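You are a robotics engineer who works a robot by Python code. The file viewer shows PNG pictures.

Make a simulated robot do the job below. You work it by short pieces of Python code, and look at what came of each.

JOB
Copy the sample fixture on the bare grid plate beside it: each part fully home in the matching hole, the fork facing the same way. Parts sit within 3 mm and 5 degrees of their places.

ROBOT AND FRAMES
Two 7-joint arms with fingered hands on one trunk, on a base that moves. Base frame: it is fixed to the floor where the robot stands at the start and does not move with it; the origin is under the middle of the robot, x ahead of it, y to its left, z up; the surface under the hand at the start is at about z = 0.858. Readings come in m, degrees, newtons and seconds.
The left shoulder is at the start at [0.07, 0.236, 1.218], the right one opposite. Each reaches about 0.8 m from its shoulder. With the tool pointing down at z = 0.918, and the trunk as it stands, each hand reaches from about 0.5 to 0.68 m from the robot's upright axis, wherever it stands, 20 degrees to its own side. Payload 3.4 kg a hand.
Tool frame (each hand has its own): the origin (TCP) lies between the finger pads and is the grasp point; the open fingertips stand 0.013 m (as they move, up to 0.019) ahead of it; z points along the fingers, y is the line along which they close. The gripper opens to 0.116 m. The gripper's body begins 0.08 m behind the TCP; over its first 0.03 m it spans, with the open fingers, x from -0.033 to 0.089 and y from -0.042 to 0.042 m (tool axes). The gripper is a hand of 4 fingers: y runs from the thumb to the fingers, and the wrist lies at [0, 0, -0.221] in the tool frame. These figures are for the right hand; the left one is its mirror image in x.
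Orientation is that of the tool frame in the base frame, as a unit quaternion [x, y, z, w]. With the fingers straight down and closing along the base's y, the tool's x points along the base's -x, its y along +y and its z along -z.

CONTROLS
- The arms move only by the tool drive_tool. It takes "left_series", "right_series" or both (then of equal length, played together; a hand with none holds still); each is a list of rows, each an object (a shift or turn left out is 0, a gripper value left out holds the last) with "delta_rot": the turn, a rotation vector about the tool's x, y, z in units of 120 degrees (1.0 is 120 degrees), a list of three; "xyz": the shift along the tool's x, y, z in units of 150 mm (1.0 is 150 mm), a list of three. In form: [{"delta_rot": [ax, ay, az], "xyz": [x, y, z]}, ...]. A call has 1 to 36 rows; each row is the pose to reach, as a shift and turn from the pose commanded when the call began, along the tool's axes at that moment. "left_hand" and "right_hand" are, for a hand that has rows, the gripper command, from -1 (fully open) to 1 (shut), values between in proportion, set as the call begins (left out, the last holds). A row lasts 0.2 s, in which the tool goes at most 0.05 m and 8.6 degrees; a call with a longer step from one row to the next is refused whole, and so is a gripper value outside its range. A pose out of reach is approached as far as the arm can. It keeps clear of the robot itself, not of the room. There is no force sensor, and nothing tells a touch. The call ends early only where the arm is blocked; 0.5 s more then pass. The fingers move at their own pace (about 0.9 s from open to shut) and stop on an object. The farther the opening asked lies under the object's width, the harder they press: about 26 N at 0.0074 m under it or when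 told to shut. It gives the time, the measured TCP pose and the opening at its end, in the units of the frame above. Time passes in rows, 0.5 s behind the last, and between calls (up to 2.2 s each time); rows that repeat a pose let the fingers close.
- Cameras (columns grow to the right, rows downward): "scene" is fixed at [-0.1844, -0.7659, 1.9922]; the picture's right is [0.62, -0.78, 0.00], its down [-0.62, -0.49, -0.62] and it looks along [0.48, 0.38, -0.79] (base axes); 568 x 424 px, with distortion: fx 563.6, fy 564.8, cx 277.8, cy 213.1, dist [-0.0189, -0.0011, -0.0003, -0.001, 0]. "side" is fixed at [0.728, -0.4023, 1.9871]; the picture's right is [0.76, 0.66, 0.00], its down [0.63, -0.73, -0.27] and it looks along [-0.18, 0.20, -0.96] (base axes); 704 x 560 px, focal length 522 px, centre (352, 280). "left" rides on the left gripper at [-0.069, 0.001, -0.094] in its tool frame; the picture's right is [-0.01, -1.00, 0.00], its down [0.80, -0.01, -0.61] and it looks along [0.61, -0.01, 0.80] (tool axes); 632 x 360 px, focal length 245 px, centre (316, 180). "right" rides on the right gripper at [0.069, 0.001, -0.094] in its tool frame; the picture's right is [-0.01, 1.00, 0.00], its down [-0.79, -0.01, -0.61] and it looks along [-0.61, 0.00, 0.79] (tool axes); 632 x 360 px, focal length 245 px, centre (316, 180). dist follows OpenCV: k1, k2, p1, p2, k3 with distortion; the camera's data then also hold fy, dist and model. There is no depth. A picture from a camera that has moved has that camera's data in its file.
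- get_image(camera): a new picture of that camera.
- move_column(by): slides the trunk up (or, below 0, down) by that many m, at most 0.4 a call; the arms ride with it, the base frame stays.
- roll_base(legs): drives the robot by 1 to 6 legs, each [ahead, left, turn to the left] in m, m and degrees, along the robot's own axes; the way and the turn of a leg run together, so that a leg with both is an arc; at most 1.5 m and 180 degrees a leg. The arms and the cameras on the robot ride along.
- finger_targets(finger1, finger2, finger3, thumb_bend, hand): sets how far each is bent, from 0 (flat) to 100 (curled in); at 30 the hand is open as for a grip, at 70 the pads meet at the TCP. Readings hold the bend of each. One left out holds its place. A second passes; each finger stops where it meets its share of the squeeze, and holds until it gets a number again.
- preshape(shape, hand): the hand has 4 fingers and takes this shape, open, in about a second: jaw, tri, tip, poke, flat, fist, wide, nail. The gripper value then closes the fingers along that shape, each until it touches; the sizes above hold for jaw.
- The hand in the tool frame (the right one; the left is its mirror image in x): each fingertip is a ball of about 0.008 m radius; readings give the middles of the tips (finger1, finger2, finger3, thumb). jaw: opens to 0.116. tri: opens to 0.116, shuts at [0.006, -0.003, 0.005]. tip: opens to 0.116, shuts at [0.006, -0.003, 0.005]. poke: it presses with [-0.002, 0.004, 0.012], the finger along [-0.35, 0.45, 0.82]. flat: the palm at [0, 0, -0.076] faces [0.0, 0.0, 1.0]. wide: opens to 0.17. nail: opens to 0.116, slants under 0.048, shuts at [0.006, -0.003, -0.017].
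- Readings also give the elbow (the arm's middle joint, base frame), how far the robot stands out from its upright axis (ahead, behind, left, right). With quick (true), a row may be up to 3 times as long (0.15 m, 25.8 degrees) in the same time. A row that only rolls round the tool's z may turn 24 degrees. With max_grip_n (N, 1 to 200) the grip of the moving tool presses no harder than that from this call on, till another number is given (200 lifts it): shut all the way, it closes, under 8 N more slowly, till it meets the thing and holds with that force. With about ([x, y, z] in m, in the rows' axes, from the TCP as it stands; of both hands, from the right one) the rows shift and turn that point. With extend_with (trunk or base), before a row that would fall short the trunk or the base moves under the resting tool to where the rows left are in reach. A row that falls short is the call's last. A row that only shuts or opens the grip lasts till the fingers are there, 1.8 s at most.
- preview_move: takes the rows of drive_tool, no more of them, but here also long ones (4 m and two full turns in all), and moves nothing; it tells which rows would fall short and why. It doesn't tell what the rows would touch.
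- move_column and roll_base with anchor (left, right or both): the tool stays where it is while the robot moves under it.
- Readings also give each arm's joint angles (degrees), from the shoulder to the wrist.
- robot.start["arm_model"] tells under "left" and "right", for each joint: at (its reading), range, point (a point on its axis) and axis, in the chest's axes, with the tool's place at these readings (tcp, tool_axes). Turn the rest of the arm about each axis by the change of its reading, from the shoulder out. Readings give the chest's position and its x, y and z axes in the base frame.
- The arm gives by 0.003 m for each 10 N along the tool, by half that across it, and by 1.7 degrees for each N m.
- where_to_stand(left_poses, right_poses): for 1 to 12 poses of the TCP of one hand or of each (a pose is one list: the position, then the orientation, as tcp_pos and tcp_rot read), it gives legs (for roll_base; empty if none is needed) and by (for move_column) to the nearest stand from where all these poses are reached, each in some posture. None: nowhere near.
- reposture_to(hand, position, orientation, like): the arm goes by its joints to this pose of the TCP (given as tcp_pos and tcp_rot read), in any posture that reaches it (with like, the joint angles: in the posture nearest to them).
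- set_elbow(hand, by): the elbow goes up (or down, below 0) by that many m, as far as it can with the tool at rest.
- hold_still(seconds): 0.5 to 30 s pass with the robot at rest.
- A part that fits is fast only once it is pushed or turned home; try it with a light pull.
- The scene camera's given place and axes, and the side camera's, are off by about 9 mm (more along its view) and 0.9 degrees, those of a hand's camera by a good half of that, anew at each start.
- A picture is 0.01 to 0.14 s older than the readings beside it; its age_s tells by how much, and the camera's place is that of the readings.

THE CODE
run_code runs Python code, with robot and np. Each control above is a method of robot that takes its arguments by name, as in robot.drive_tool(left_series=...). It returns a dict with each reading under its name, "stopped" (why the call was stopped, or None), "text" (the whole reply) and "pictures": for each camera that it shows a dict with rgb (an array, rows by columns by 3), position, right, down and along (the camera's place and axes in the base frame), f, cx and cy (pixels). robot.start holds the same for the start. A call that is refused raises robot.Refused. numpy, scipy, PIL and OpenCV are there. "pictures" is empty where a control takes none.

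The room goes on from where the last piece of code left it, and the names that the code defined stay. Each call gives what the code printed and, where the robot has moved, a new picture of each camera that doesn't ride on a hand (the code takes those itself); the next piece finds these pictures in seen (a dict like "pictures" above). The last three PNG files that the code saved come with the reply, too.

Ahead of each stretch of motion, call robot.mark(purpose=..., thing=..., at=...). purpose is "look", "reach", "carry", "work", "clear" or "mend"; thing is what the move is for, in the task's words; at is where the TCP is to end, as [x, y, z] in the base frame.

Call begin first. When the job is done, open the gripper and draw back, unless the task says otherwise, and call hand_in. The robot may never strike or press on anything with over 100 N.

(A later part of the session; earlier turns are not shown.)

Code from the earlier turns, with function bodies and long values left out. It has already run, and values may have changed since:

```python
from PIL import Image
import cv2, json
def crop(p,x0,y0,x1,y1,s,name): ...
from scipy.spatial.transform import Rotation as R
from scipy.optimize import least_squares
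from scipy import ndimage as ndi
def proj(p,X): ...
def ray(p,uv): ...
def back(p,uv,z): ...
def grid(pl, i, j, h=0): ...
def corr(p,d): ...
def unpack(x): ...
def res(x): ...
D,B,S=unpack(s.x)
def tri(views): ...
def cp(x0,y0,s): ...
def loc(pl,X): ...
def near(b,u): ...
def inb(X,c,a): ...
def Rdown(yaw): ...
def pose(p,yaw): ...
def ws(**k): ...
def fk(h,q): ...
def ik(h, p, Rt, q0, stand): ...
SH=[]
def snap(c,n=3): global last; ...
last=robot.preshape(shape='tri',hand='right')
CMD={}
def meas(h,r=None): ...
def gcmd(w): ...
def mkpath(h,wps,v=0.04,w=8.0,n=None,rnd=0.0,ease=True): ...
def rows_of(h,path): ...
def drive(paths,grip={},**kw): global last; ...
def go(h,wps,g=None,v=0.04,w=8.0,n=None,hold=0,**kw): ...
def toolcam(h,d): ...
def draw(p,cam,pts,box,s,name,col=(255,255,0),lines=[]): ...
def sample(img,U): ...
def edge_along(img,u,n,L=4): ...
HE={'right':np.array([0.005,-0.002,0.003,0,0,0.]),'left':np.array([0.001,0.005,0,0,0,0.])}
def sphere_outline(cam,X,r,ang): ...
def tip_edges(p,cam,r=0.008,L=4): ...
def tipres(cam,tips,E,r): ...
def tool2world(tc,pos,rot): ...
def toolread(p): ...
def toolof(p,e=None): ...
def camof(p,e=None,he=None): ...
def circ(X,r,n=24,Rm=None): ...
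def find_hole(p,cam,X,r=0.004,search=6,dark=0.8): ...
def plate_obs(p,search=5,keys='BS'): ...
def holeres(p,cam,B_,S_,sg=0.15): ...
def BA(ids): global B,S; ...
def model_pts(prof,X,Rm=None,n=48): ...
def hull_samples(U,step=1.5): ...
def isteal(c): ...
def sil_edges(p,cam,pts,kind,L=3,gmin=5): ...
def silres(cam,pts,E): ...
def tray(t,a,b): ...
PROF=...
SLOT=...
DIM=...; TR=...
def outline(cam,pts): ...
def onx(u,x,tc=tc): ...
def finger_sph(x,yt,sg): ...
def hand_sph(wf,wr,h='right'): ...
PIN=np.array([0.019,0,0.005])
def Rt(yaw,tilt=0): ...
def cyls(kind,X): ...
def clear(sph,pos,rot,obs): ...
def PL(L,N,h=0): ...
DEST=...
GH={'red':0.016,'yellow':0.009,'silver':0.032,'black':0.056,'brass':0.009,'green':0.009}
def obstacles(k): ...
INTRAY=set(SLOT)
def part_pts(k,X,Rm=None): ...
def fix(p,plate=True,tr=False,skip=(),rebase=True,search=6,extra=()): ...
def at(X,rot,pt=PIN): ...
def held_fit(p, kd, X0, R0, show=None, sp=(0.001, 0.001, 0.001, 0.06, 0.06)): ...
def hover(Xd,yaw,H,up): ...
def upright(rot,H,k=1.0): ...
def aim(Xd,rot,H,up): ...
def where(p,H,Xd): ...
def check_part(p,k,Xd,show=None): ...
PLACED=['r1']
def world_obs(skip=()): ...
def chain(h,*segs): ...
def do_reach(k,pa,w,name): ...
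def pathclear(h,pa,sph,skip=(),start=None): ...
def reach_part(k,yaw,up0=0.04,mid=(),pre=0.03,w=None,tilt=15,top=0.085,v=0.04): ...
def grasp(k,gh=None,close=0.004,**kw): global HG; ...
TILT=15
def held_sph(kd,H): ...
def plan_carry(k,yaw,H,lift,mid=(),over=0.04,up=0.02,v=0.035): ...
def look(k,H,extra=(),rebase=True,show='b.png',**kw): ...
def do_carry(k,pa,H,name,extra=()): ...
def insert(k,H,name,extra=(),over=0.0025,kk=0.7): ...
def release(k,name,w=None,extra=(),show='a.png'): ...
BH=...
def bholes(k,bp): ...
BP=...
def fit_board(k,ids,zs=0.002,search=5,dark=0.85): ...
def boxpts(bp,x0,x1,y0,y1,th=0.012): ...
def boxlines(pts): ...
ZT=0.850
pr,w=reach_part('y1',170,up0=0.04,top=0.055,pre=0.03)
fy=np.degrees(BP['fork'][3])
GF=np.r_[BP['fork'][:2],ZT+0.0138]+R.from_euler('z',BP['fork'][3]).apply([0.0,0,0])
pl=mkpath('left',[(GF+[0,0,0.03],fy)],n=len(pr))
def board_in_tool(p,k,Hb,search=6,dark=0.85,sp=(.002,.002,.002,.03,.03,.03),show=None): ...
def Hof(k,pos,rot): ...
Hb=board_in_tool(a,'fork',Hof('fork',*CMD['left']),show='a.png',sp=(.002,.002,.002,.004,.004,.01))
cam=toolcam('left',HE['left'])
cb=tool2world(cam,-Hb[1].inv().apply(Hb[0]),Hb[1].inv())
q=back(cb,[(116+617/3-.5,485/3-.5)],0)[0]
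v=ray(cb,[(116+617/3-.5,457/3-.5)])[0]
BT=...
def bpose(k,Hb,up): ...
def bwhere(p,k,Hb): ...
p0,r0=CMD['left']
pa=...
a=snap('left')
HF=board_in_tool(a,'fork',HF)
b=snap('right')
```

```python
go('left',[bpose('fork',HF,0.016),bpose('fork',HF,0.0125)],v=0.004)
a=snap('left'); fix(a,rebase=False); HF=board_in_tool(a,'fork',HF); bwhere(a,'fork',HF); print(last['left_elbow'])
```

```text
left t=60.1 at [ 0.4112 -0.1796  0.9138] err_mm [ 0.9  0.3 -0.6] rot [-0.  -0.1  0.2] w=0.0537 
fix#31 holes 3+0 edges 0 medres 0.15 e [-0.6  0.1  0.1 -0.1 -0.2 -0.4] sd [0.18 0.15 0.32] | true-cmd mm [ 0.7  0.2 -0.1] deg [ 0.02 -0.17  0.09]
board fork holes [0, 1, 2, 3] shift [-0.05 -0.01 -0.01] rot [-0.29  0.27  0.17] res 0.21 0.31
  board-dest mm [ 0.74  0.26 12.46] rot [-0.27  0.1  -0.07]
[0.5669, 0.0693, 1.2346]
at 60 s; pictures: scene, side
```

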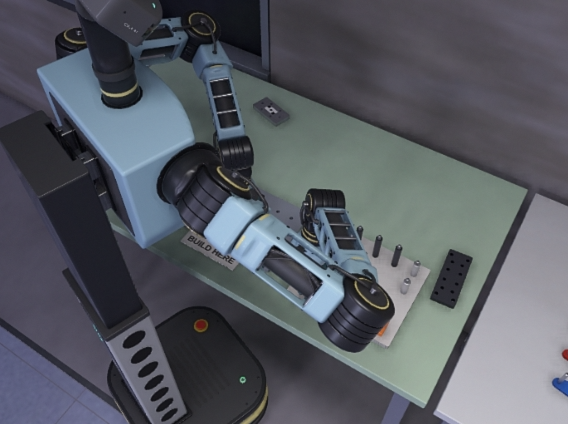

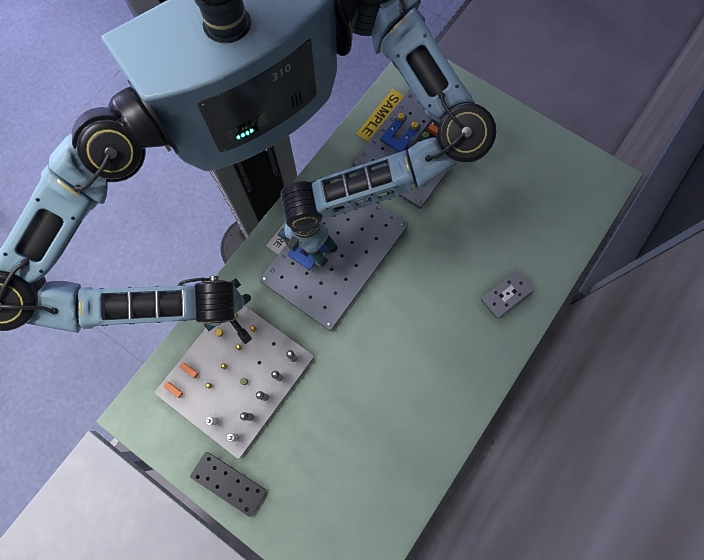

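```python
p0,r0=CMD['left']
robot.mark(purpose='work',thing='fork',at=[float(v) for v in bpose('fork',HF,0)[0]])
go('left',[(p0+[-0.0005,-0.0002,-0.003],None),(p0+[-0.0005,-0.0002,-0.015],None)],v=0.0035)
a=snap('left'); fix(a,rebase=False); HF2=board_in_tool(a,'fork',HF); bwhere(a,'fork',HF2)
draw(a,camof(a),np.array([o[2] for o in a['holes']]),(166,0,516,260),4,'a.png')
```

```text
left t=61.6 at [ 0.4109 -0.1799  0.9016] err_mm [1.1 0.2 2.2] rot [-0.1 -0.2  0.2] w=0.0535 
fix#32 holes 3+0 edges 0 medres 0.18 e [ 0.8  0.4 -0.1  0.3 -0.2 -0.4] sd [0.17 0.13 0.3 ] | true-cmd mm [1.1 0.5 2.2] deg [-0.07 -0.24  0.09]
board fork holes [2, 3] shift [ 0.08  0.02 -0.09] rot [-0.   -0.04 -0.01] res 0.0 0.0
  board-dest mm [ 0.59  0.29 -0.19] rot [-0.33  0.03 -0.06]
at 62 s; pictures: scene, side, a.png
```

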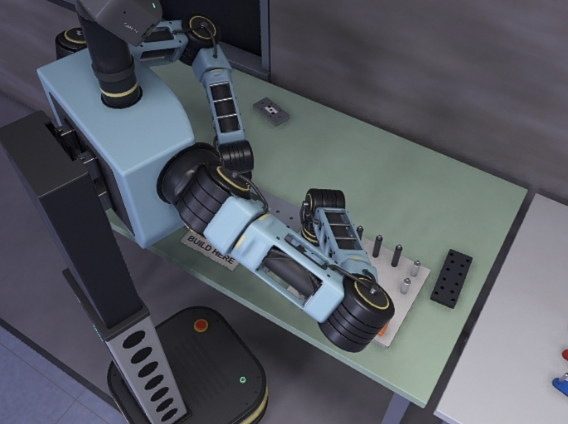

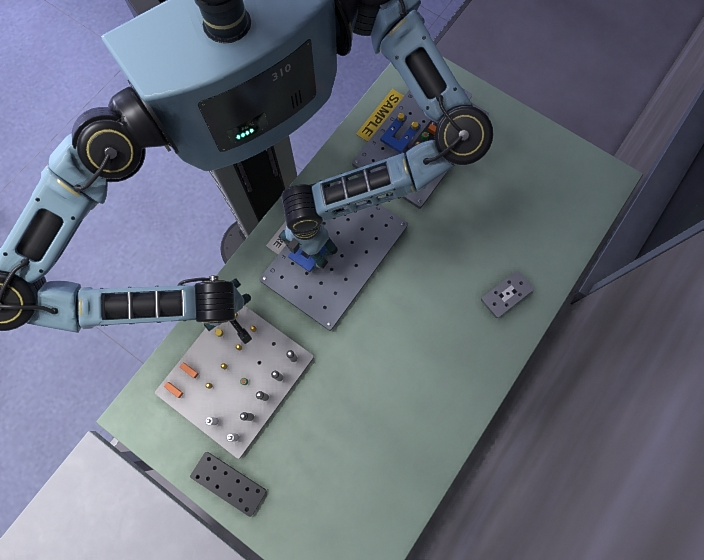

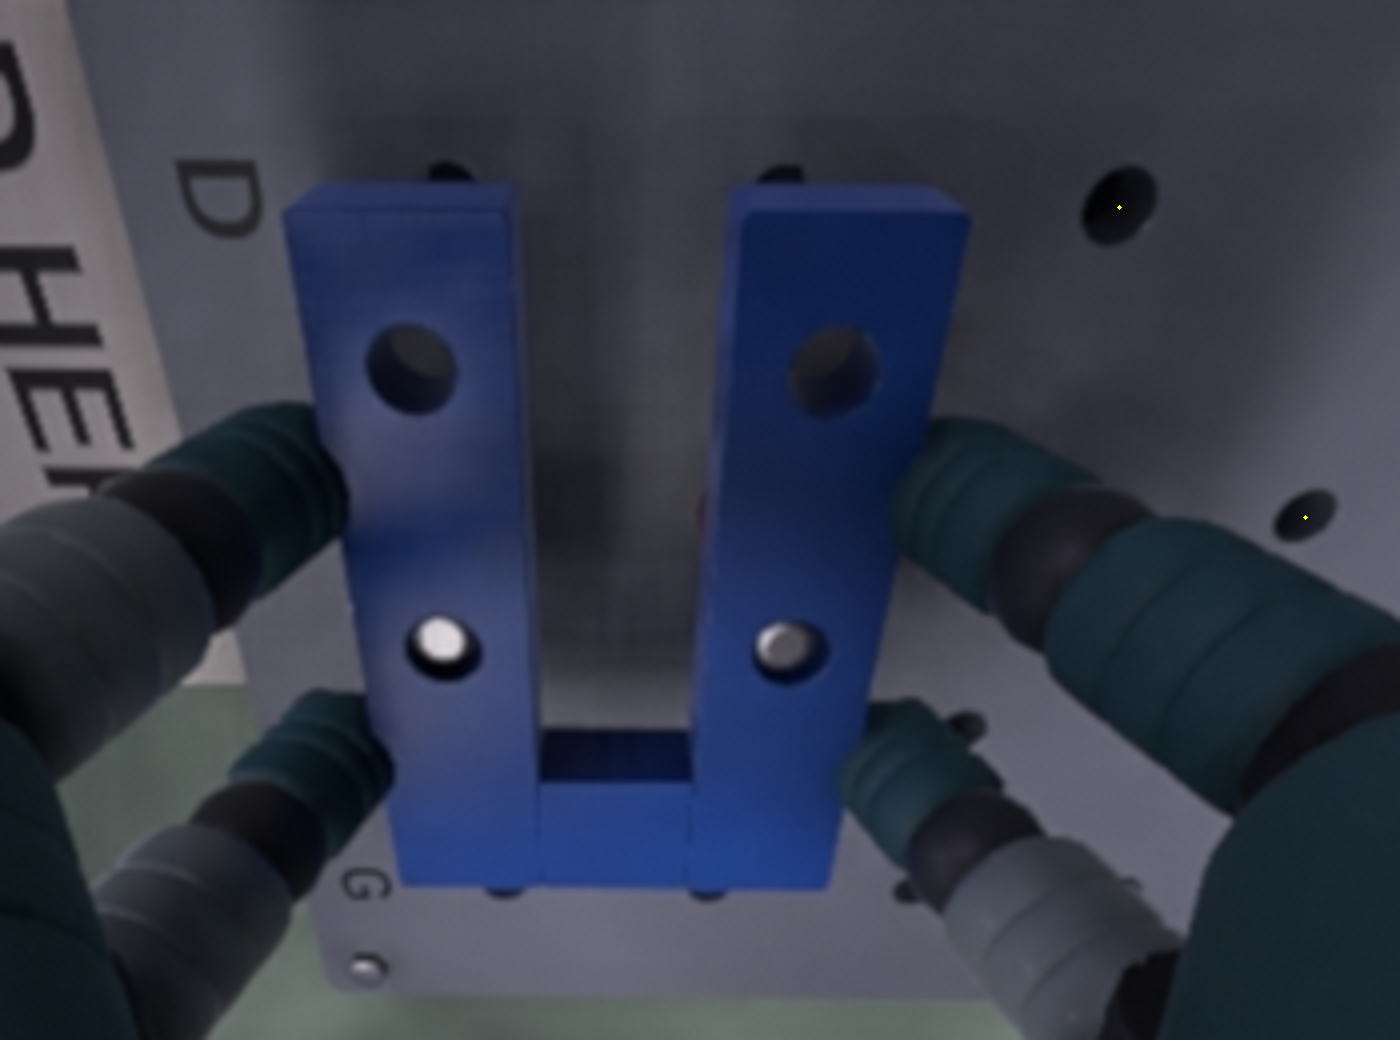

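```python
robot.mark(purpose='clear',thing='fork',at=[float(v) for v in CMD['left'][0]+[0,0,0.05]])
p0,r0=CMD['left']
go('left',[(p0+[0,0,0.001],None)],g=gcmd(0.075),n=2)
a=snap('left'); fix(a,rebase=False); HF2=board_in_tool(a,'fork',HF); bwhere(a,'fork',HF2); PLACED.append('fork')
gy=np.degrees(BP['grey'][3]); GG=np.r_[BP['grey'][:2],ZT+0.013]
p0,r0=CMD['left']
pa=chain('left',([(p0+[0,0,0.03],None)],dict(v=0.015,ease=False)),([(p0+[0.04,0.02,0.06],None),(GG+[-0.03,-0.02,0.06],gy),(GG+[0,0,0.03],gy)],dict(v=0.04)))
print(robot.preview_move(left_series=rows_of('left',pa+[(GG,Rdown(gy))]))['text'])
```

```text
left t=62.9 at [ 0.4096 -0.1793  0.8996] err_mm [-0.2  0.8 -0.8] rot [-0.  -0.1  0.2] w=0.0761 
fix#33 holes 3+0 edges 0 medres 0.42 e [ 0.9 -0.7 -0.3 -0.7 -0.2  0.6] sd [0.14 0.12 0.22] | true-cmd mm [ 1.   0.5 -0.8] deg [ 0.   -0.2   0.17]
board fork holes [2, 3] shift [ 0.27 -0.14 -2.01] rot [-0.04 -0.76 -0.14] res 0.03 0.06
  board-dest mm [ 0.66  0.07 -0.3 ] rot [0.45 0.17 0.13]
every row is in reach
left fingertips at the last pose, as now bent (base frame): [[0.765, 0.074, 0.859], [0.757, 0.036, 0.859], [0.846, 0.018, 0.859], [0.855, 0.055, 0.859]]
at 63 s; pictures: scene, side
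```

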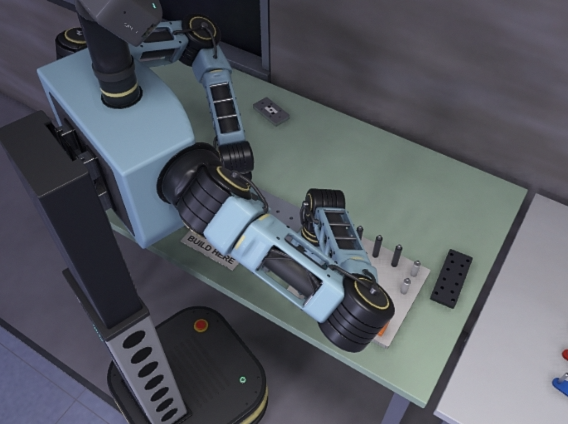

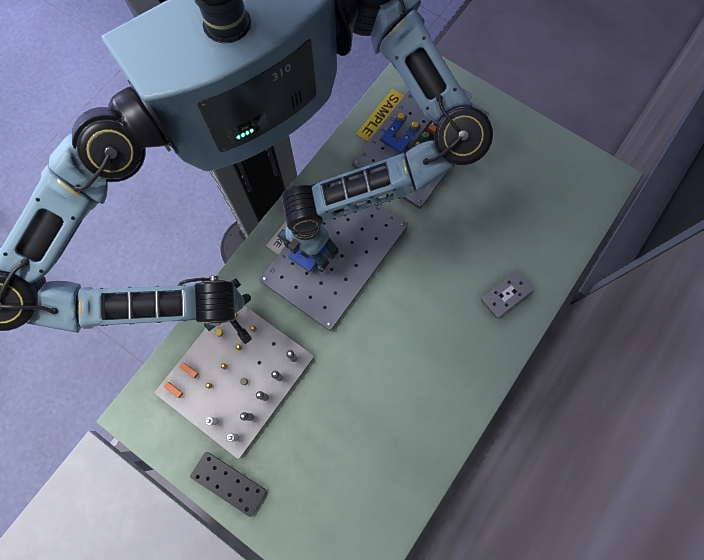

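```python
robot.mark(purpose='reach',thing='grey board',at=[float(v) for v in GG])
drive({'left':pa},{'left':gcmd(0.072)})
PEG=[(-.004,.0039),(-.0088,.0039),(-.0102,.003)]
def held_fit(p,kd,X0,R0,show=None,sp=(.0005,.0015,.0007,.06,.06),peg=False,init=None):
    h=p['cam']; cam=toolcam(h,HE[h]); x=np.zeros(6); hh=DIM[kd][1]
    prof=lambda x:[(z,r+x[5]) for z,r in PROF[kd](DIM[kd])]
    g=R0.inv().apply(PIN-X0)[2]; sp=np.r_[sp,0.0002]
    def mp(x):
        Rn=R0*R.from_rotvec([x[3],x[4],0]); return X0+R0.apply([0,0,g])+R0.apply(x[:3])-Rn.apply([0,0,g]),Rn
    stub=[(hh+.005,.0039),(hh+.0088,.0039),(hh+.0102,.003)] if kd in('red','black','silver') else None
    if init is not None: x[:5]=init
    for L in(6,4,3,2,1.5):
        body=model_pts(prof(x),*mp(x)); E=sil_edges(p,cam,body,kd,L); E3=None
        if stub:
            top=proj(cam,model_pts(stub,*mp(x))); k=np.linalg.norm(E[0][:,None]-top[None],axis=2).min(1)>3; E=(E[0][k],E[1][k])
            e,n=sil_edges(p,cam,model_pts(stub,*mp(x)),'any',L); k=n[:,1]>0.3; E2=(e[k],n[k])
        if peg and L<=3:
            e,n=sil_edges(p,cam,model_pts(PEG,*mp(x)),'any',min(L,2),gmin=2.5); hl=cv2.convexHull(proj(cam,body).astype(np.float32))
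            k=np.array([cv2.pointPolygonTest(hl,(float(a),float(b)),True)<-2 for a,b in e],bool)&(n[:,1]<-0.3); E3=(e[k],n[k])
        def f(x):
            r=[silres(cam,model_pts(prof(x),*mp(x)),E)/.7,x/sp]
            if stub: r.append(silres(cam,model_pts(stub,*mp(x)),E2)/.9)
            if E3: r.append(silres(cam,model_pts(PEG,*mp(x)),E3)/.7)
            r[0]=np.sign(r[0])*np.sqrt(np.log1p((r[0]/cs)**2))*cs
            for j in range(2,len(r)): r[j]=np.sign(r[j])*np.sqrt(np.log1p((r[j]/cs)**2))*cs
            return np.concatenate(r)
        cs=3 if L>3 else(1.5 if L>2 else 0.9)
        s=least_squares(f,x,x_scale=.001); x=s.x
    X,Rn=mp(x)
    print('held',kd,'edges',len(E[0]),len(E3[0]) if E3 else '','shift mm',(x[:3]*1000).round(2),'tilt deg',np.degrees(x[3:5]).round(2),'dr',round(x[5]*1000,2),'res',np.median(np.abs(s.fun)).round(2))
    if show:
        L=[outline(cam,model_pts(prof(x),X,Rn))]+([outline(cam,model_pts(stub,X,Rn))] if stub else [])
        draw(p,cam,E[0],(230,50,390,250),5,show,lines=L)
    return X,Rn
def grasp(k,gh=None,close=0.004,name='',**kw):
    global HG
    kd=SLOT[k][0]; X=tray(TR,*SLOT[k][1:]); gh=gh or GH[kd]
    rot=CMD['right'][1]; yaw=np.degrees(np.arctan2(*(-rot.apply([1,0,0]))[[1,0]])); rot=Rt(yaw,TILT)
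    robot.mark(purpose='reach',thing=name,at=[float(v) for v in at(X+[0,0,gh],rot)[0]])
    go('right',[at(X+[0,0,gh+0.008],rot),at(X+[0,0,gh-0.0003],rot)],v=0.012)
    go('right',[CMD['right']],g=gcmd(close),n=1,**kw)
    a=snap('right'); fix(a,tr=True,skip=[k],rebase=False)
    pos,rot=toolof(a); HG=(rot.inv().apply(X-pos),rot.inv()*R.from_euler('z',yaw,degrees=True))
    print('  pinch-part mm',((pos+rot.apply(PIN)-X)*1000).round(1),'tips',last['right_fingertips'][0],last['right_fingertips'][3])
    H=held_fit(a,kd,*HG,show='a.png',sp=(.0005,.001,.0004,.04,.04)); INTRAY.discard(k); return H
b=snap('right'); fix(b,tr=True)
H=grasp('y1',0.009,name='yellow pad')
```

```text
left t=67.2 at [0.8048 0.0446 0.8942] err_mm [ 0.7 -0.6  1.2] rot [-0.1  0.3 -0.1] w=0.0722 
fix#34 holes 1+0 edges 168 medres 0.58 e [-0.7  0.9 -0.1 -3.5 -0.3  0.8] sd [0.11 0.07 0.11] | true-cmd mm [-0.2 -1.2  0.8] deg [-0.48  0.24  0.06]
right t=68.4 at [ 0.3638 -0.3936  0.8837] err_mm [ 1.7 -2.3  0.8] rot [ 0.1 -0.1  0.2] w=0.0277 
right t=69.9 at [ 0.3636 -0.3936  0.8836] err_mm [ 1.5 -2.3  0.7] rot [ 0.1 -0.1  0.2] w=0.0123 
fix#35 holes 0+0 edges 138 medres 0.38 e [-0.9  1.1 -0.4 -1.1  0.4 -4.4] sd [0.05 0.04 0.13] | true-cmd mm [-0.1 -1.1  0.1] deg [ 0.01 -0.09 -0.08]
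  pinch-part mm [-0.1 -1.1  8.8] tips [0.0196, 0.0134, 0.0037] [0.0175, -0.0121, 0.003]
held yellow edges 60  shift mm [0.29 0.67 0.13] tilt deg [ 0.18 -0.09] dr -0.15 res 0.32
at 70 s; pictures: scene, side, a.png
```

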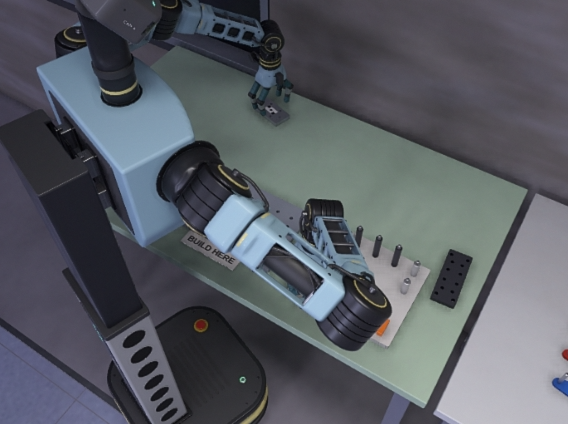

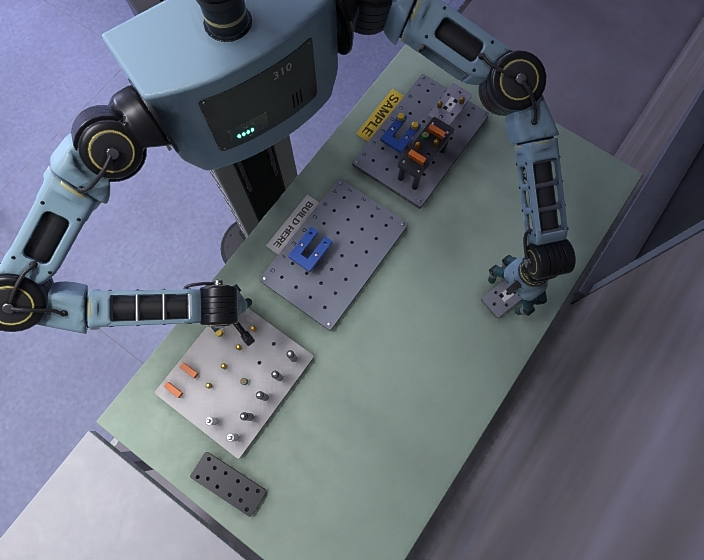

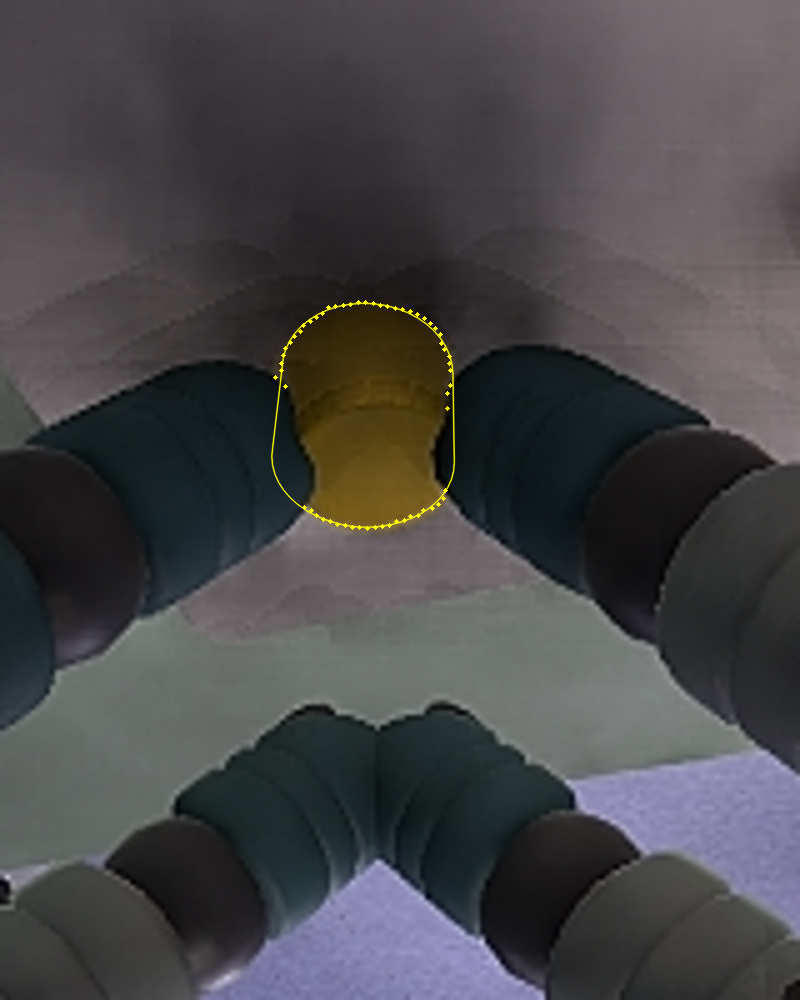

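```python
def meas_dest(p,k,dark=0.85,search=5):
    cam=camof(p); f=find_hole(p,cam,DEST[k],search=search,dark=dark)
    if f is None: print('  dest hole not found'); return
    X=back(cam,f[0],DEST[k][2])[0]; print('  dest hole moved mm',((X-DEST[k])*1000).round(2),'r',round(f[1]*1000,2)); DEST[k]=X
def look(k,H,extra=(),rebase=True,show='b.png',md=False,peg=True,**kw):
    global lastp
    b=snap('right'); fix(b,extra=extra,rebase=rebase); lastp=b
    if md: meas_dest(b,k)
    H=held_fit(b,SLOT[k][0],*HG,peg=peg,**kw); where(b,H,DEST[k])
    if show: showheld(b,k,H,show)
    return H
def showheld(b,k,H,show):
    cam=toolcam('right',HE['right']); pos,rot=toolof(b); kd=SLOT[k][0]
    box=(250,30,360,200) if kd in('black','silver') else (255,65,355,175); s=6 if kd in('black','silver') else 7
    q=dict(b); g=b['rgb'].astype(float); q['rgb']=(255*np.clip(g/np.percentile(g[box[1]:box[3],box[0]:box[2]],99),0,1)**0.75).astype(np.uint8)
    im=draw(q,cam,[],box,s,None,lines=[outline(cam,model_pts(PEG,*H)),outline(cam,model_pts(PROF[kd](DIM[kd]),*H)),rot.inv().apply(circ(DEST[k],.0043,40)[np.r_[0:40,0]]-pos)])
    Image.fromarray(np.hstack([im,draw(q,cam,[],box,s,None)])).save(show)
def do_carry(k,pa,H,name,extra=(),md=False,**kw):
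    robot.mark(purpose='carry',thing=name,at=[float(v) for v in DEST[k]-pa[-1][1].apply(H[0])])
    drive({'right':pa}); return look(k,H,extra,md=md,**kw)
pa=plan_carry('y1',170,H,0.045,over=0.036,up=0.022)
H=do_carry('y1',pa,H,'yellow pad',md=True)
crop(lastp,0,0,632,360,2,'c.png')
```

```text
clearance mm [13 18 24 37 53 59 48 29 27 29 32 35 30 23  1]
  clearance mm [35 35 38 46 50 63 60 33 18 18 22 25 19 12]
right t=73.3 at [ 0.4112 -0.1443  0.9452] err_mm [ 0.8 -0.5  3.9] rot [-0.  -0.1  0.2] w=0.0119 
fix#36 holes 8+0 edges 0 medres 0.37 e [-1.3  0.  -1.2  1.  -0.4 -0.7] sd [0.13 0.14 0.09] | true-cmd mm [-0.5 -0.9  2.6] deg [ 0.06 -0.1   0.1 ]
  dest hole moved mm [0.47 0.04 0.  ] r 4.18
held yellow edges 53 5 shift mm [-0.57  0.38 -0.72] tilt deg [-0.36 -1.95] dr 0.11 res 0.59
  base-dest mm [-0.26 -0.65 23.76] peg xy [-0.52 -0.54] axis deg [ 1.85 -0.74]
at 73 s; pictures: scene, side, b.png, c.png
```

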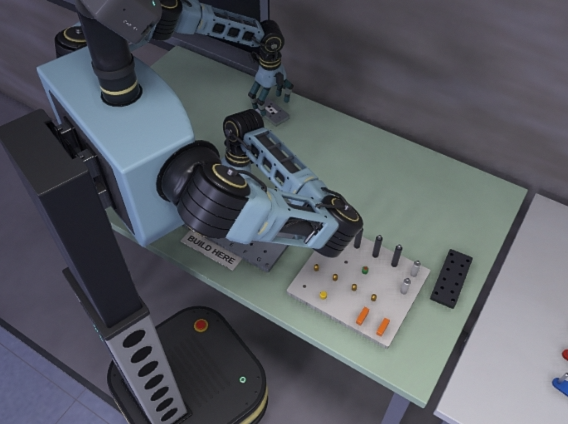

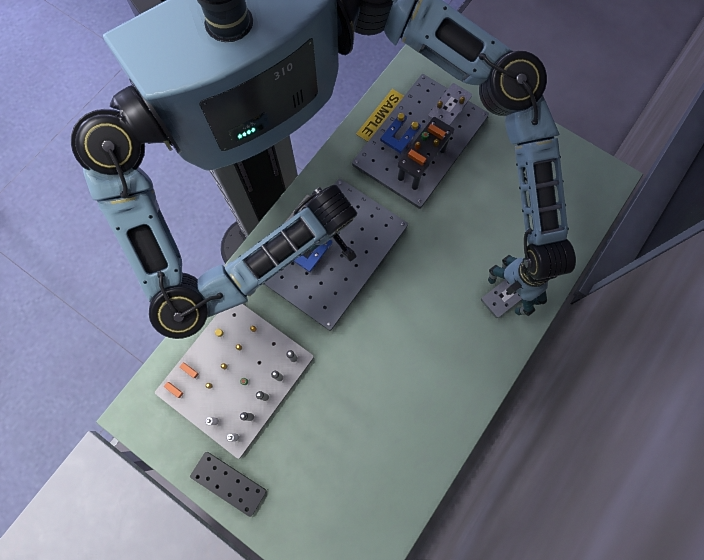

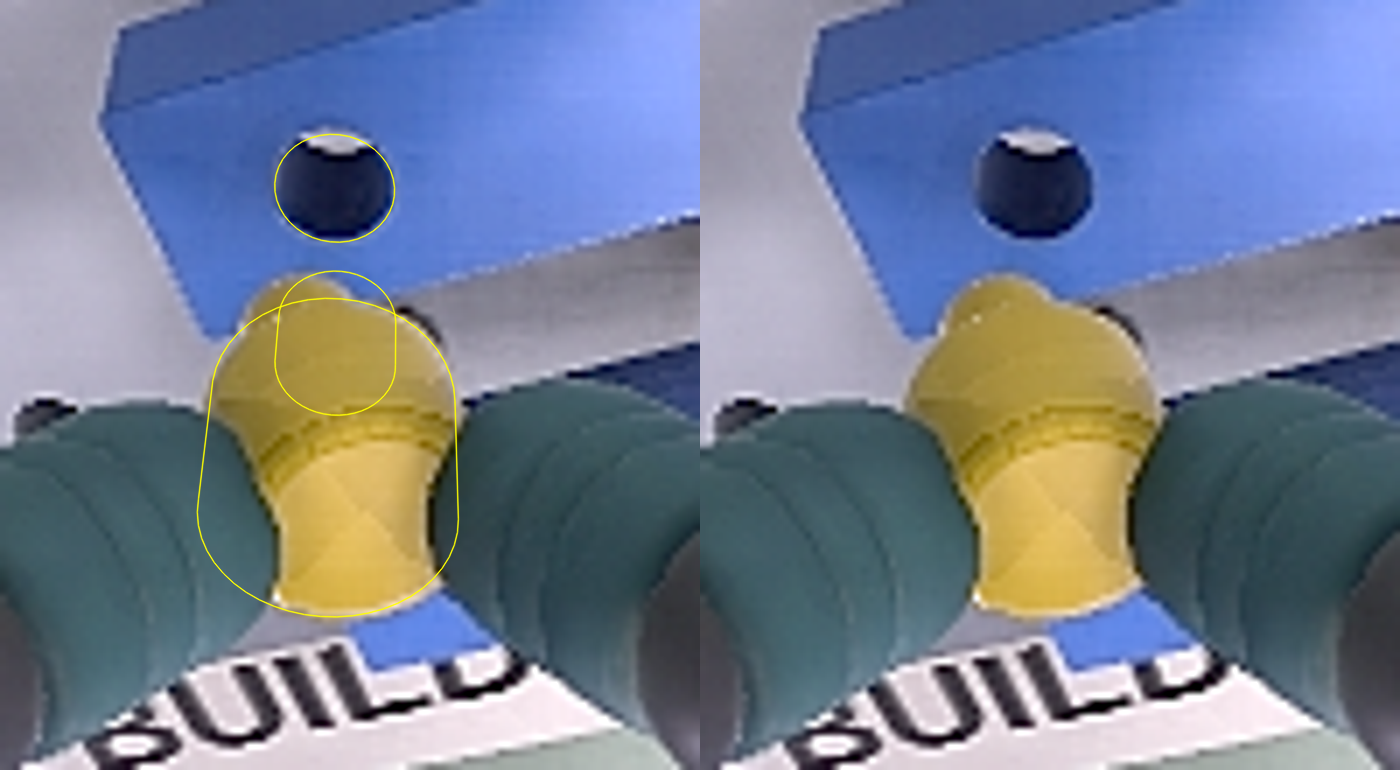

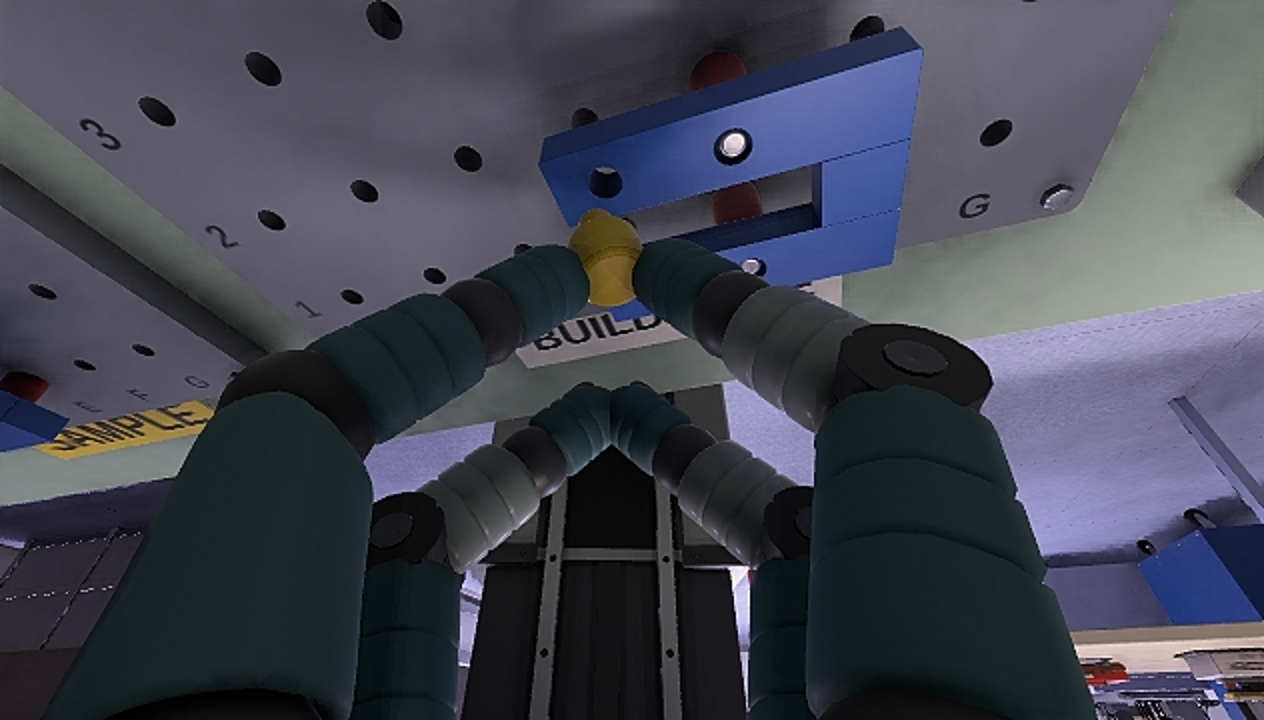

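```python
def sdist(U,e):
    h=cv2.convexHull(U.astype(np.float32),returnPoints=False)[:,0]; V=U[h]; W=np.roll(V,-1,0); d=W-V; l=np.linalg.norm(d,axis=1); k=l>1e-6; V,d,l=V[k],d[k],l[k]
    n=np.c_[d[:,1],-d[:,0]]/l[:,None]
    if ((V-V.mean(0))*n).sum()<0: n=-n
    return ((e[:,None]-V[None])*n[None]).sum(2).max(1)
def colour_contour(p,kd,box=(270,80,345,175)):
    g=p['rgb'].astype(float); r,gr,bl=g[...,0],g[...,1],g[...,2]; sm=r+gr+bl+15
    if kd in('yellow','brass'): f=(r-bl)/sm; th=0.2
    elif kd=='green': f=np.maximum((gr-bl)/sm*1.0,(r-gr)/sm); th=0.09
    elif kd=='orange': f=(r-bl)/sm; th=0.22
    m=np.zeros(f.shape,bool); m[box[1]:box[3],box[0]:box[2]]=f[box[1]:box[3],box[0]:box[2]]>th
    lab,n=ndi.label(m); k=lab[130:145,298:312]; k=np.bincount(k[k>0]).argmax(); m=ndi.binary_fill_holes(lab==k)
    c=max(cv2.findContours(m.astype(np.uint8),cv2.RETR_EXTERNAL,cv2.CHAIN_APPROX_NONE)[0],key=len)[:,0].astype(float)
    ms=ndi.gaussian_filter(m.astype(float),1.5); gy,gx=np.gradient(ms); ci=c.astype(int); n=-np.c_[gx[ci[:,1],ci[:,0]],gy[ci[:,1],ci[:,0]]]; n/=np.linalg.norm(n,axis=1)[:,None]+1e-9
    e,gg=edge_along(p['rgb'],c+0.5*n,n,1.5); co=sample(p['rgb'],e+2.2*n)
    tipu=proj(toolcam('right',HE['right']),p['tips'][[0,3]]); dt=np.linalg.norm(e[:,None]-tipu[None],axis=2).min(1)
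    ok=~isteal(co)&(dt>19.5)
    return e[ok]
def small_fit(p,kd,X0,R0,show=None,sp=(.0005,.0015,.001,.2,.12),rim=True,usepeg=True):
    cam=toolcam('right',HE['right']); hh=DIM[kd][1]; e=colour_contour(p,kd); x=np.zeros(6)
    prof=lambda x:[(z,r+x[5]) for z,r in PROF[kd](DIM[kd])]
    g=R0.inv().apply(PIN-X0)[2]; sp=np.r_[sp,0.0002]
    def mp(x):
        Rn=R0*R.from_rotvec([x[3],x[4],0]); return X0+R0.apply([0,0,g])+R0.apply(x[:3])-Rn.apply([0,0,g]),Rn
    def f(x):
        d=sdist(proj(cam,model_pts(prof(x),*mp(x))),e)
        if usepeg: d=np.minimum(d,sdist(proj(cam,model_pts(PEG,*mp(x))),e))
        d=d/.6; return np.r_[np.sign(d)*np.sqrt(np.log1p((d/cs)**2))*cs,x/sp]
    for cs in(10,3,1): s=least_squares(f,x,x_scale=.001); x=s.x
    X,Rn=mp(x); sd=np.sqrt(np.diag(np.linalg.inv(s.jac.T@s.jac)))
    print('small',kd,'edges',len(e),'shift mm',(x[:3]*1000).round(2),'tilt deg',np.degrees(x[3:5]).round(2),'sd',np.degrees(sd[3:5]).round(1),'dr',round(x[5]*1000,2),'res',np.median(np.abs(s.fun)).round(2))
    if show:
        z,r=prof(x)[-1]; box=(265,85,345,170); q=dict(p); gg=p['rgb'].astype(float); q['rgb']=(255*np.clip(gg/np.percentile(gg[box[1]:box[3],box[0]:box[2]],99),0,1)**0.75).astype(np.uint8)
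        im=draw(q,cam,e,box,8,None,col=(255,0,0),lines=[outline(cam,model_pts(prof(x),X,Rn)),outline(cam,model_pts(PEG,X,Rn)),outline(cam,model_pts([(z,r)],X,Rn))])
        Image.fromarray(np.hstack([im,draw(q,cam,[],box,8,None)])).save(show)
    return X,Rn
small_fit(SH[35],'yellow',*HG,show='a.png',usepeg=False)
H=small_fit(lastp,'yellow',*HG,show='b.png'); where(lastp,H,DEST['y1'])
b=snap('right'); H=small_fit(b,'yellow',*HG)
```

```text
small yellow edges 75 shift mm [0.07 1.02 0.13] tilt deg [-2.56 -3.67] sd [1.8 3.5] dr -0.08 res 0.32
small yellow edges 98 shift mm [ 0.03 -0.9  -0.72] tilt deg [ 4.15 -2.08] sd [0.8 1.1] dr -0.39 res 0.8
  base-dest mm [-0.77  0.04 23.79] peg xy [-1.15 -0.48] axis deg [2.74 3.68]
small yellow edges 97 shift mm [ 0.05 -0.89 -0.71] tilt deg [ 3.95 -2.06] sd [0.7 1.1] dr -0.41 res 0.76
at 73 s; pictures: a.png, b.png
```

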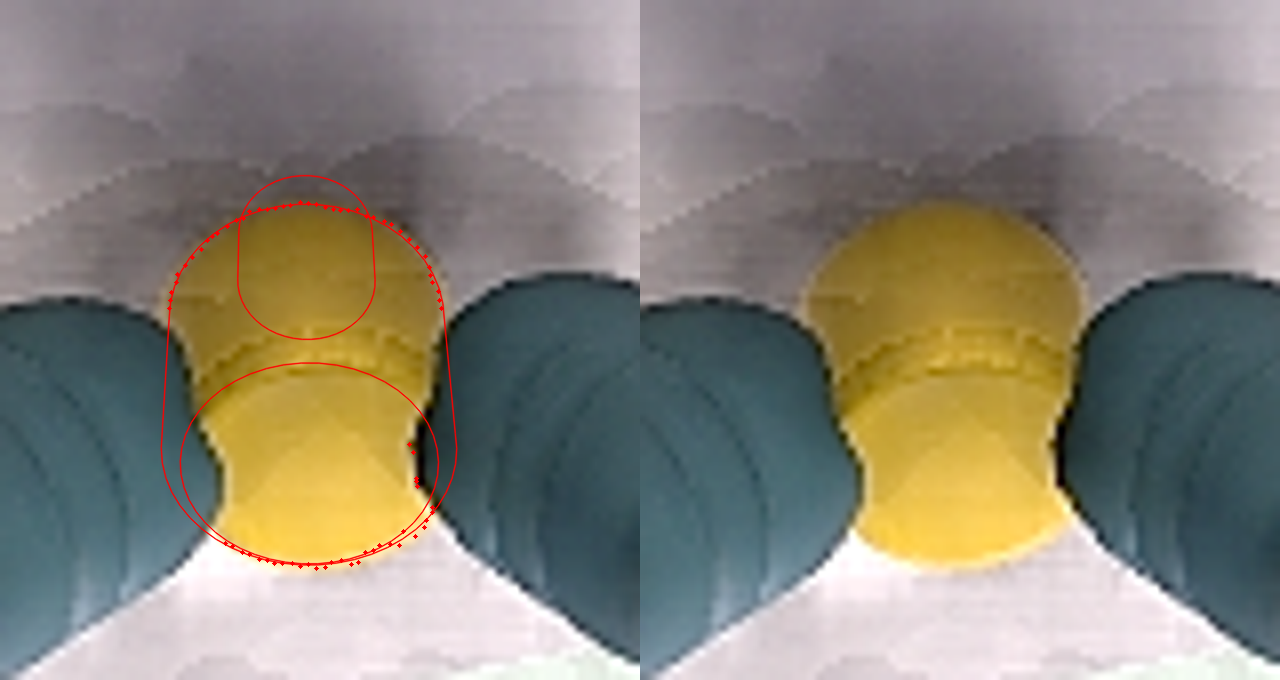

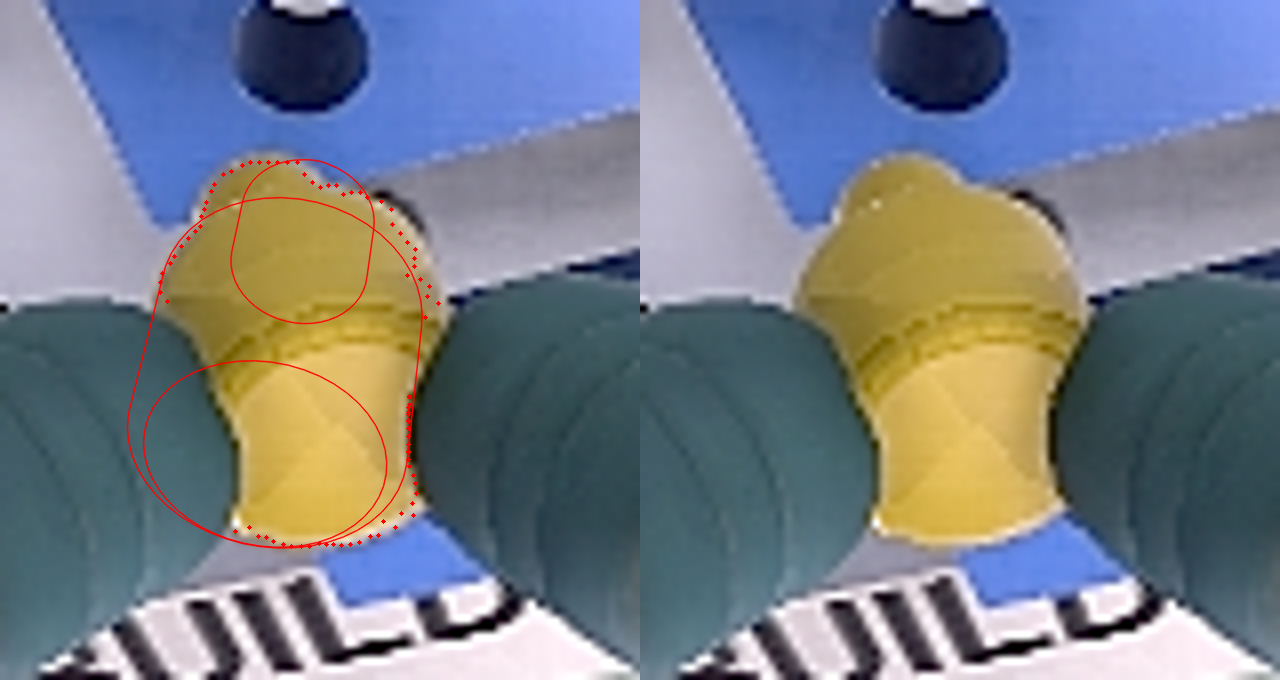

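```python
def colour_contour(p,kd,box=(270,80,345,175)):
    g=p['rgb'].astype(float); r,gr,bl=g[...,0],g[...,1],g[...,2]; sm=r+gr+bl+15
    if kd in('yellow','brass'): f=(r-bl)/sm; th=0.17
    elif kd=='green': f=np.maximum((gr-np.maximum(bl,r))/sm*1.0,(r-gr)/sm); th=0.08
    m=np.zeros(f.shape,bool); m[box[1]:box[3],box[0]:box[2]]=f[box[1]:box[3],box[0]:box[2]]>th
    lab,n=ndi.label(m); k=lab[130:145,298:312]; k=np.bincount(k[k>0]).argmax(); m=ndi.binary_fill_holes(lab==k)
    c=max(cv2.findContours(m.astype(np.uint8),cv2.RETR_EXTERNAL,cv2.CHAIN_APPROX_NONE)[0],key=len)[:,0].astype(float)
    ms=ndi.gaussian_filter(m.astype(float),1.5); gy,gx=np.gradient(ms); ci=c.astype(int); n=-np.c_[gx[ci[:,1],ci[:,0]],gy[ci[:,1],ci[:,0]]]; n/=np.linalg.norm(n,axis=1)[:,None]+1e-9
    e,gg=edge_along(p['rgb'],c+0.6*n,n,1.25)
    ok=np.ones(len(e),bool)
    for d in(2,3,4): 
        co=sample(p['rgb'],e+d*n); ok&=~(isteal(co)&(e[:,1]>119))
    ok&=~((e[:,1]>124)&(e[:,1]<146)&(np.abs(n[:,0])>0.6))
    return e[ok]
def small_fit(p,kd,X0,R0,show=None,sp=(.0005,.0015,.001,.2,.12),rim=True,usepeg=True):
    cam=toolcam('right',HE['right']); hh=DIM[kd][1]; e=colour_contour(p,kd)
    prof=lambda x:[(z,r+x[5]) for z,r in PROF[kd](DIM[kd])]
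    g=R0.inv().apply(PIN-X0)[2]; sp=np.r_[sp,0.0002]; ER=None
    def mp(x):
        Rn=R0*R.from_rotvec([x[3],x[4],0]); return X0+R0.apply([0,0,g])+R0.apply(x[:3])-Rn.apply([0,0,g]),Rn
    def f(x):
        d=sdist(proj(cam,model_pts(prof(x),*mp(x))),e)
        if usepeg: d=np.minimum(d,sdist(proj(cam,model_pts(PEG,*mp(x))),e))
        if ER is not None and len(ER): d=np.r_[d,sdist(proj(cam,model_pts([TOPC[kd]],*mp(x))),ER)]
        d=d/.6; return np.r_[np.sign(d)*np.sqrt(np.log1p((d/cs)**2))*cs,x/sp]
    best=None
    for t0 in(0,-.15,.15):
        x=np.zeros(6); x[3]=t0
        for cs in(3,1): s=least_squares(f,x,x_scale=.001); x=s.x
        if best is None or s.cost<best.cost: best=s
    s=best; x=s.x
    if rim:
        for L in(2,1.25):
            u,n=hull_samples(proj(cam,model_pts([TOPC[kd]],*mp(x))),1.0); k=(n[:,1]<-0.6) if kd=='yellow' else np.ones(len(u),bool)
            ER,gg=edge_along(p['rgb'],u[k],n[k],L); ER=ER[gg>2.5]; s=least_squares(f,x,x_scale=.001); x=s.x
    X,Rn=mp(x); sd=np.sqrt(np.diag(np.linalg.inv(s.jac.T@s.jac)))
    print('small',kd,'edges',len(e),'shift mm',(x[:3]*1000).round(2),'tilt deg',np.degrees(x[3:5]).round(2),'sd',np.degrees(sd[3:5]).round(1),'dr',round(x[5]*1000,2),'res',np.median(np.abs(s.fun)).round(2))
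    if show:
        box=(265,85,345,170); q=dict(p); gg=p['rgb'].astype(float); q['rgb']=(255*np.clip(gg/np.percentile(gg[box[1]:box[3],box[0]:box[2]],99),0,1)**0.75).astype(np.uint8)
        im=draw(q,cam,e if ER is None else np.r_[e,ER],box,8,None,col=(255,0,0),lines=[outline(cam,model_pts(prof(x),X,Rn)),outline(cam,model_pts(PEG,X,Rn)),outline(cam,model_pts([TOPC[kd]],X,Rn))])
        Image.fromarray(np.hstack([im,draw(q,cam,[],box,8,None)])).save(show)
    return X,Rn
DIM['yellow']=np.array([.0079,.0122]); PROF['yellow']=lambda q:[(0,q[0]),(q[1]-.0013,q[0]),(q[1],q[0]-.0013)]
TOPC={'yellow':(.0122,.0066),'green':(.0132,.004),'brass':(.0178,.0024)}
small_fit(SH[35],'yellow',*HG,show='a.png',usepeg=False)
H=small_fit(lastp,'yellow',*HG,show='b.png'); where(lastp,H,DEST['y1'])
```

```text
small yellow edges 72 shift mm [-0.01  1.62  0.53] tilt deg [-7.43 -3.56] sd [0.6 0.4] dr -0.04 res 0.34
small yellow edges 68 shift mm [-0.03  1.89 -0.9 ] tilt deg [-13.13  -1.72] sd [0.4 0.3] dr -0.1 res 0.38
  base-dest mm [-0.69 -0.14 23.81] peg xy [-0.61  1.69] axis deg [ -0.55 -13.16]
at 73 s; pictures: a.png, b.png
```

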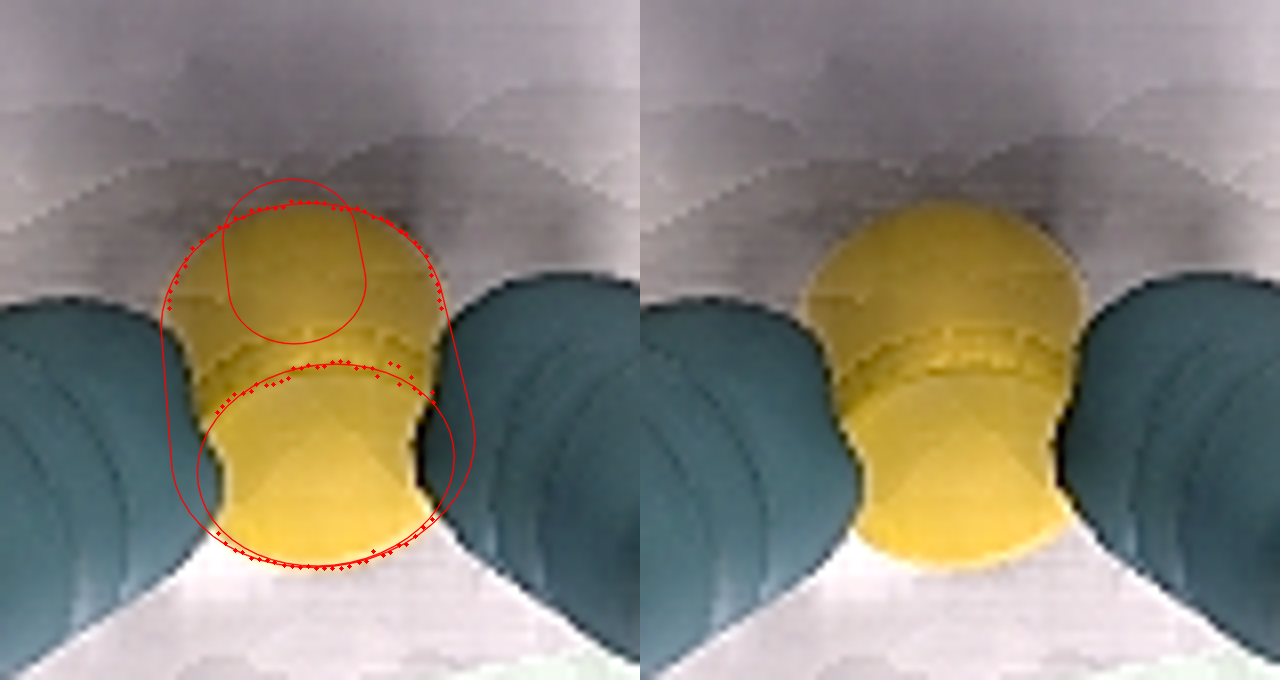

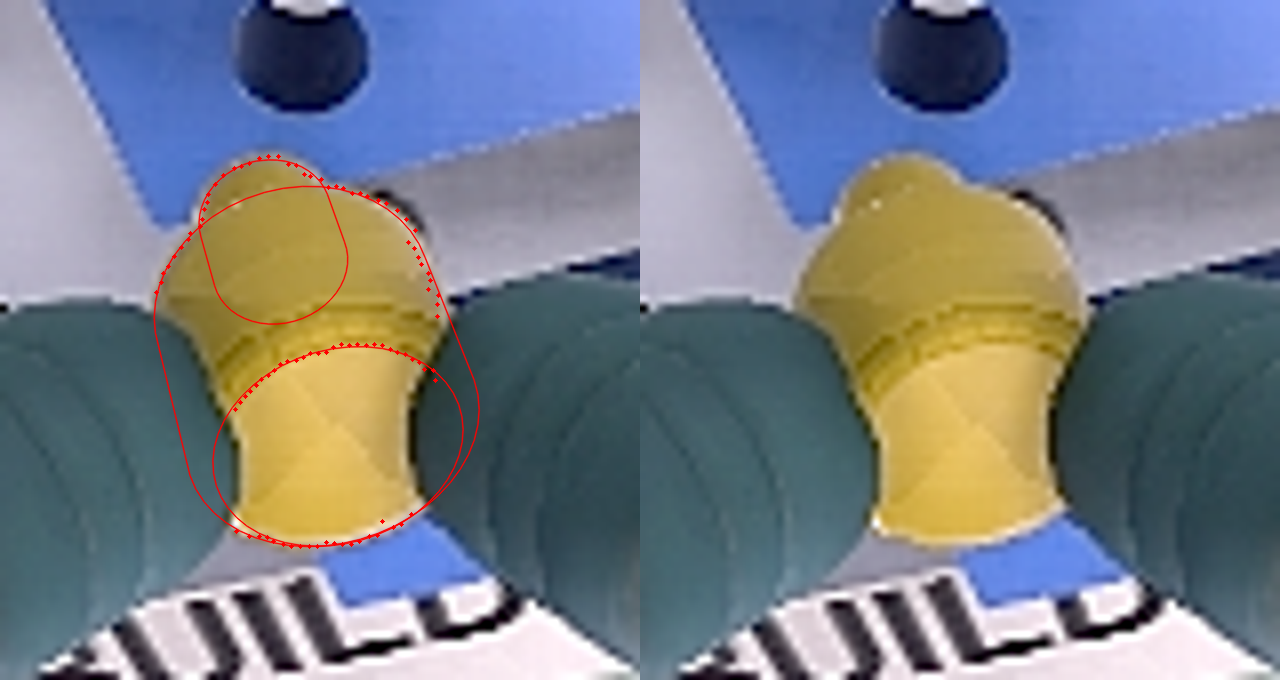

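```python
def look(k,H=None,extra=(),rebase=True,show='b.png',md=False,peg=True,**kw):
    global lastp
    b=snap('right'); fix(b,extra=extra,rebase=rebase); lastp=b; kd=SLOT[k][0]
    if md: meas_dest(b,k)
    if kd in TOPC: H=small_fit(b,kd,*HG,show=show,usepeg=peg,**kw)
    else:
        H=held_fit(b,kd,*HG,peg=peg,**kw)
        if show: showheld(b,k,H,show)
    where(b,H,DEST[k]); return H
DEST['y1']=PL(128,40,37)+[0.0002,0,0]
rot=upright(CMD['right'][1],H,0.85)
go('right',[aim(DEST['y1'],rot,H,0.016)],n=4)
H=look('y1',md=True)
```

```text
right t=74.6 at [ 0.4124 -0.1412  0.9344] err_mm [ 1.9 -0.  -1.1] rot [ 0.2 -0.   0.1] w=0.012 
fix#38 holes 7+0 edges 0 medres 0.33 e [-0.3  0.8 -0.7  0.8 -0.5  0.4] sd [0.12 0.1  0.08] | true-cmd mm [ 0.7  0.7 -1. ] deg [ 0.26 -0.08  0.04]
  dest hole moved mm [ 1.07 -0.01  0.  ] r 3.86
small yellow edges 66 shift mm [-0.32  1.73 -0.75] tilt deg [-13.62  -0.94] sd [0.4 0.3] dr -0.32 res 0.44
  base-dest mm [ 0.07  0.73 15.13] peg xy [0.21 1.11] axis deg [-1.02 -2.71]
at 75 s; pictures: scene, side, b.png
```

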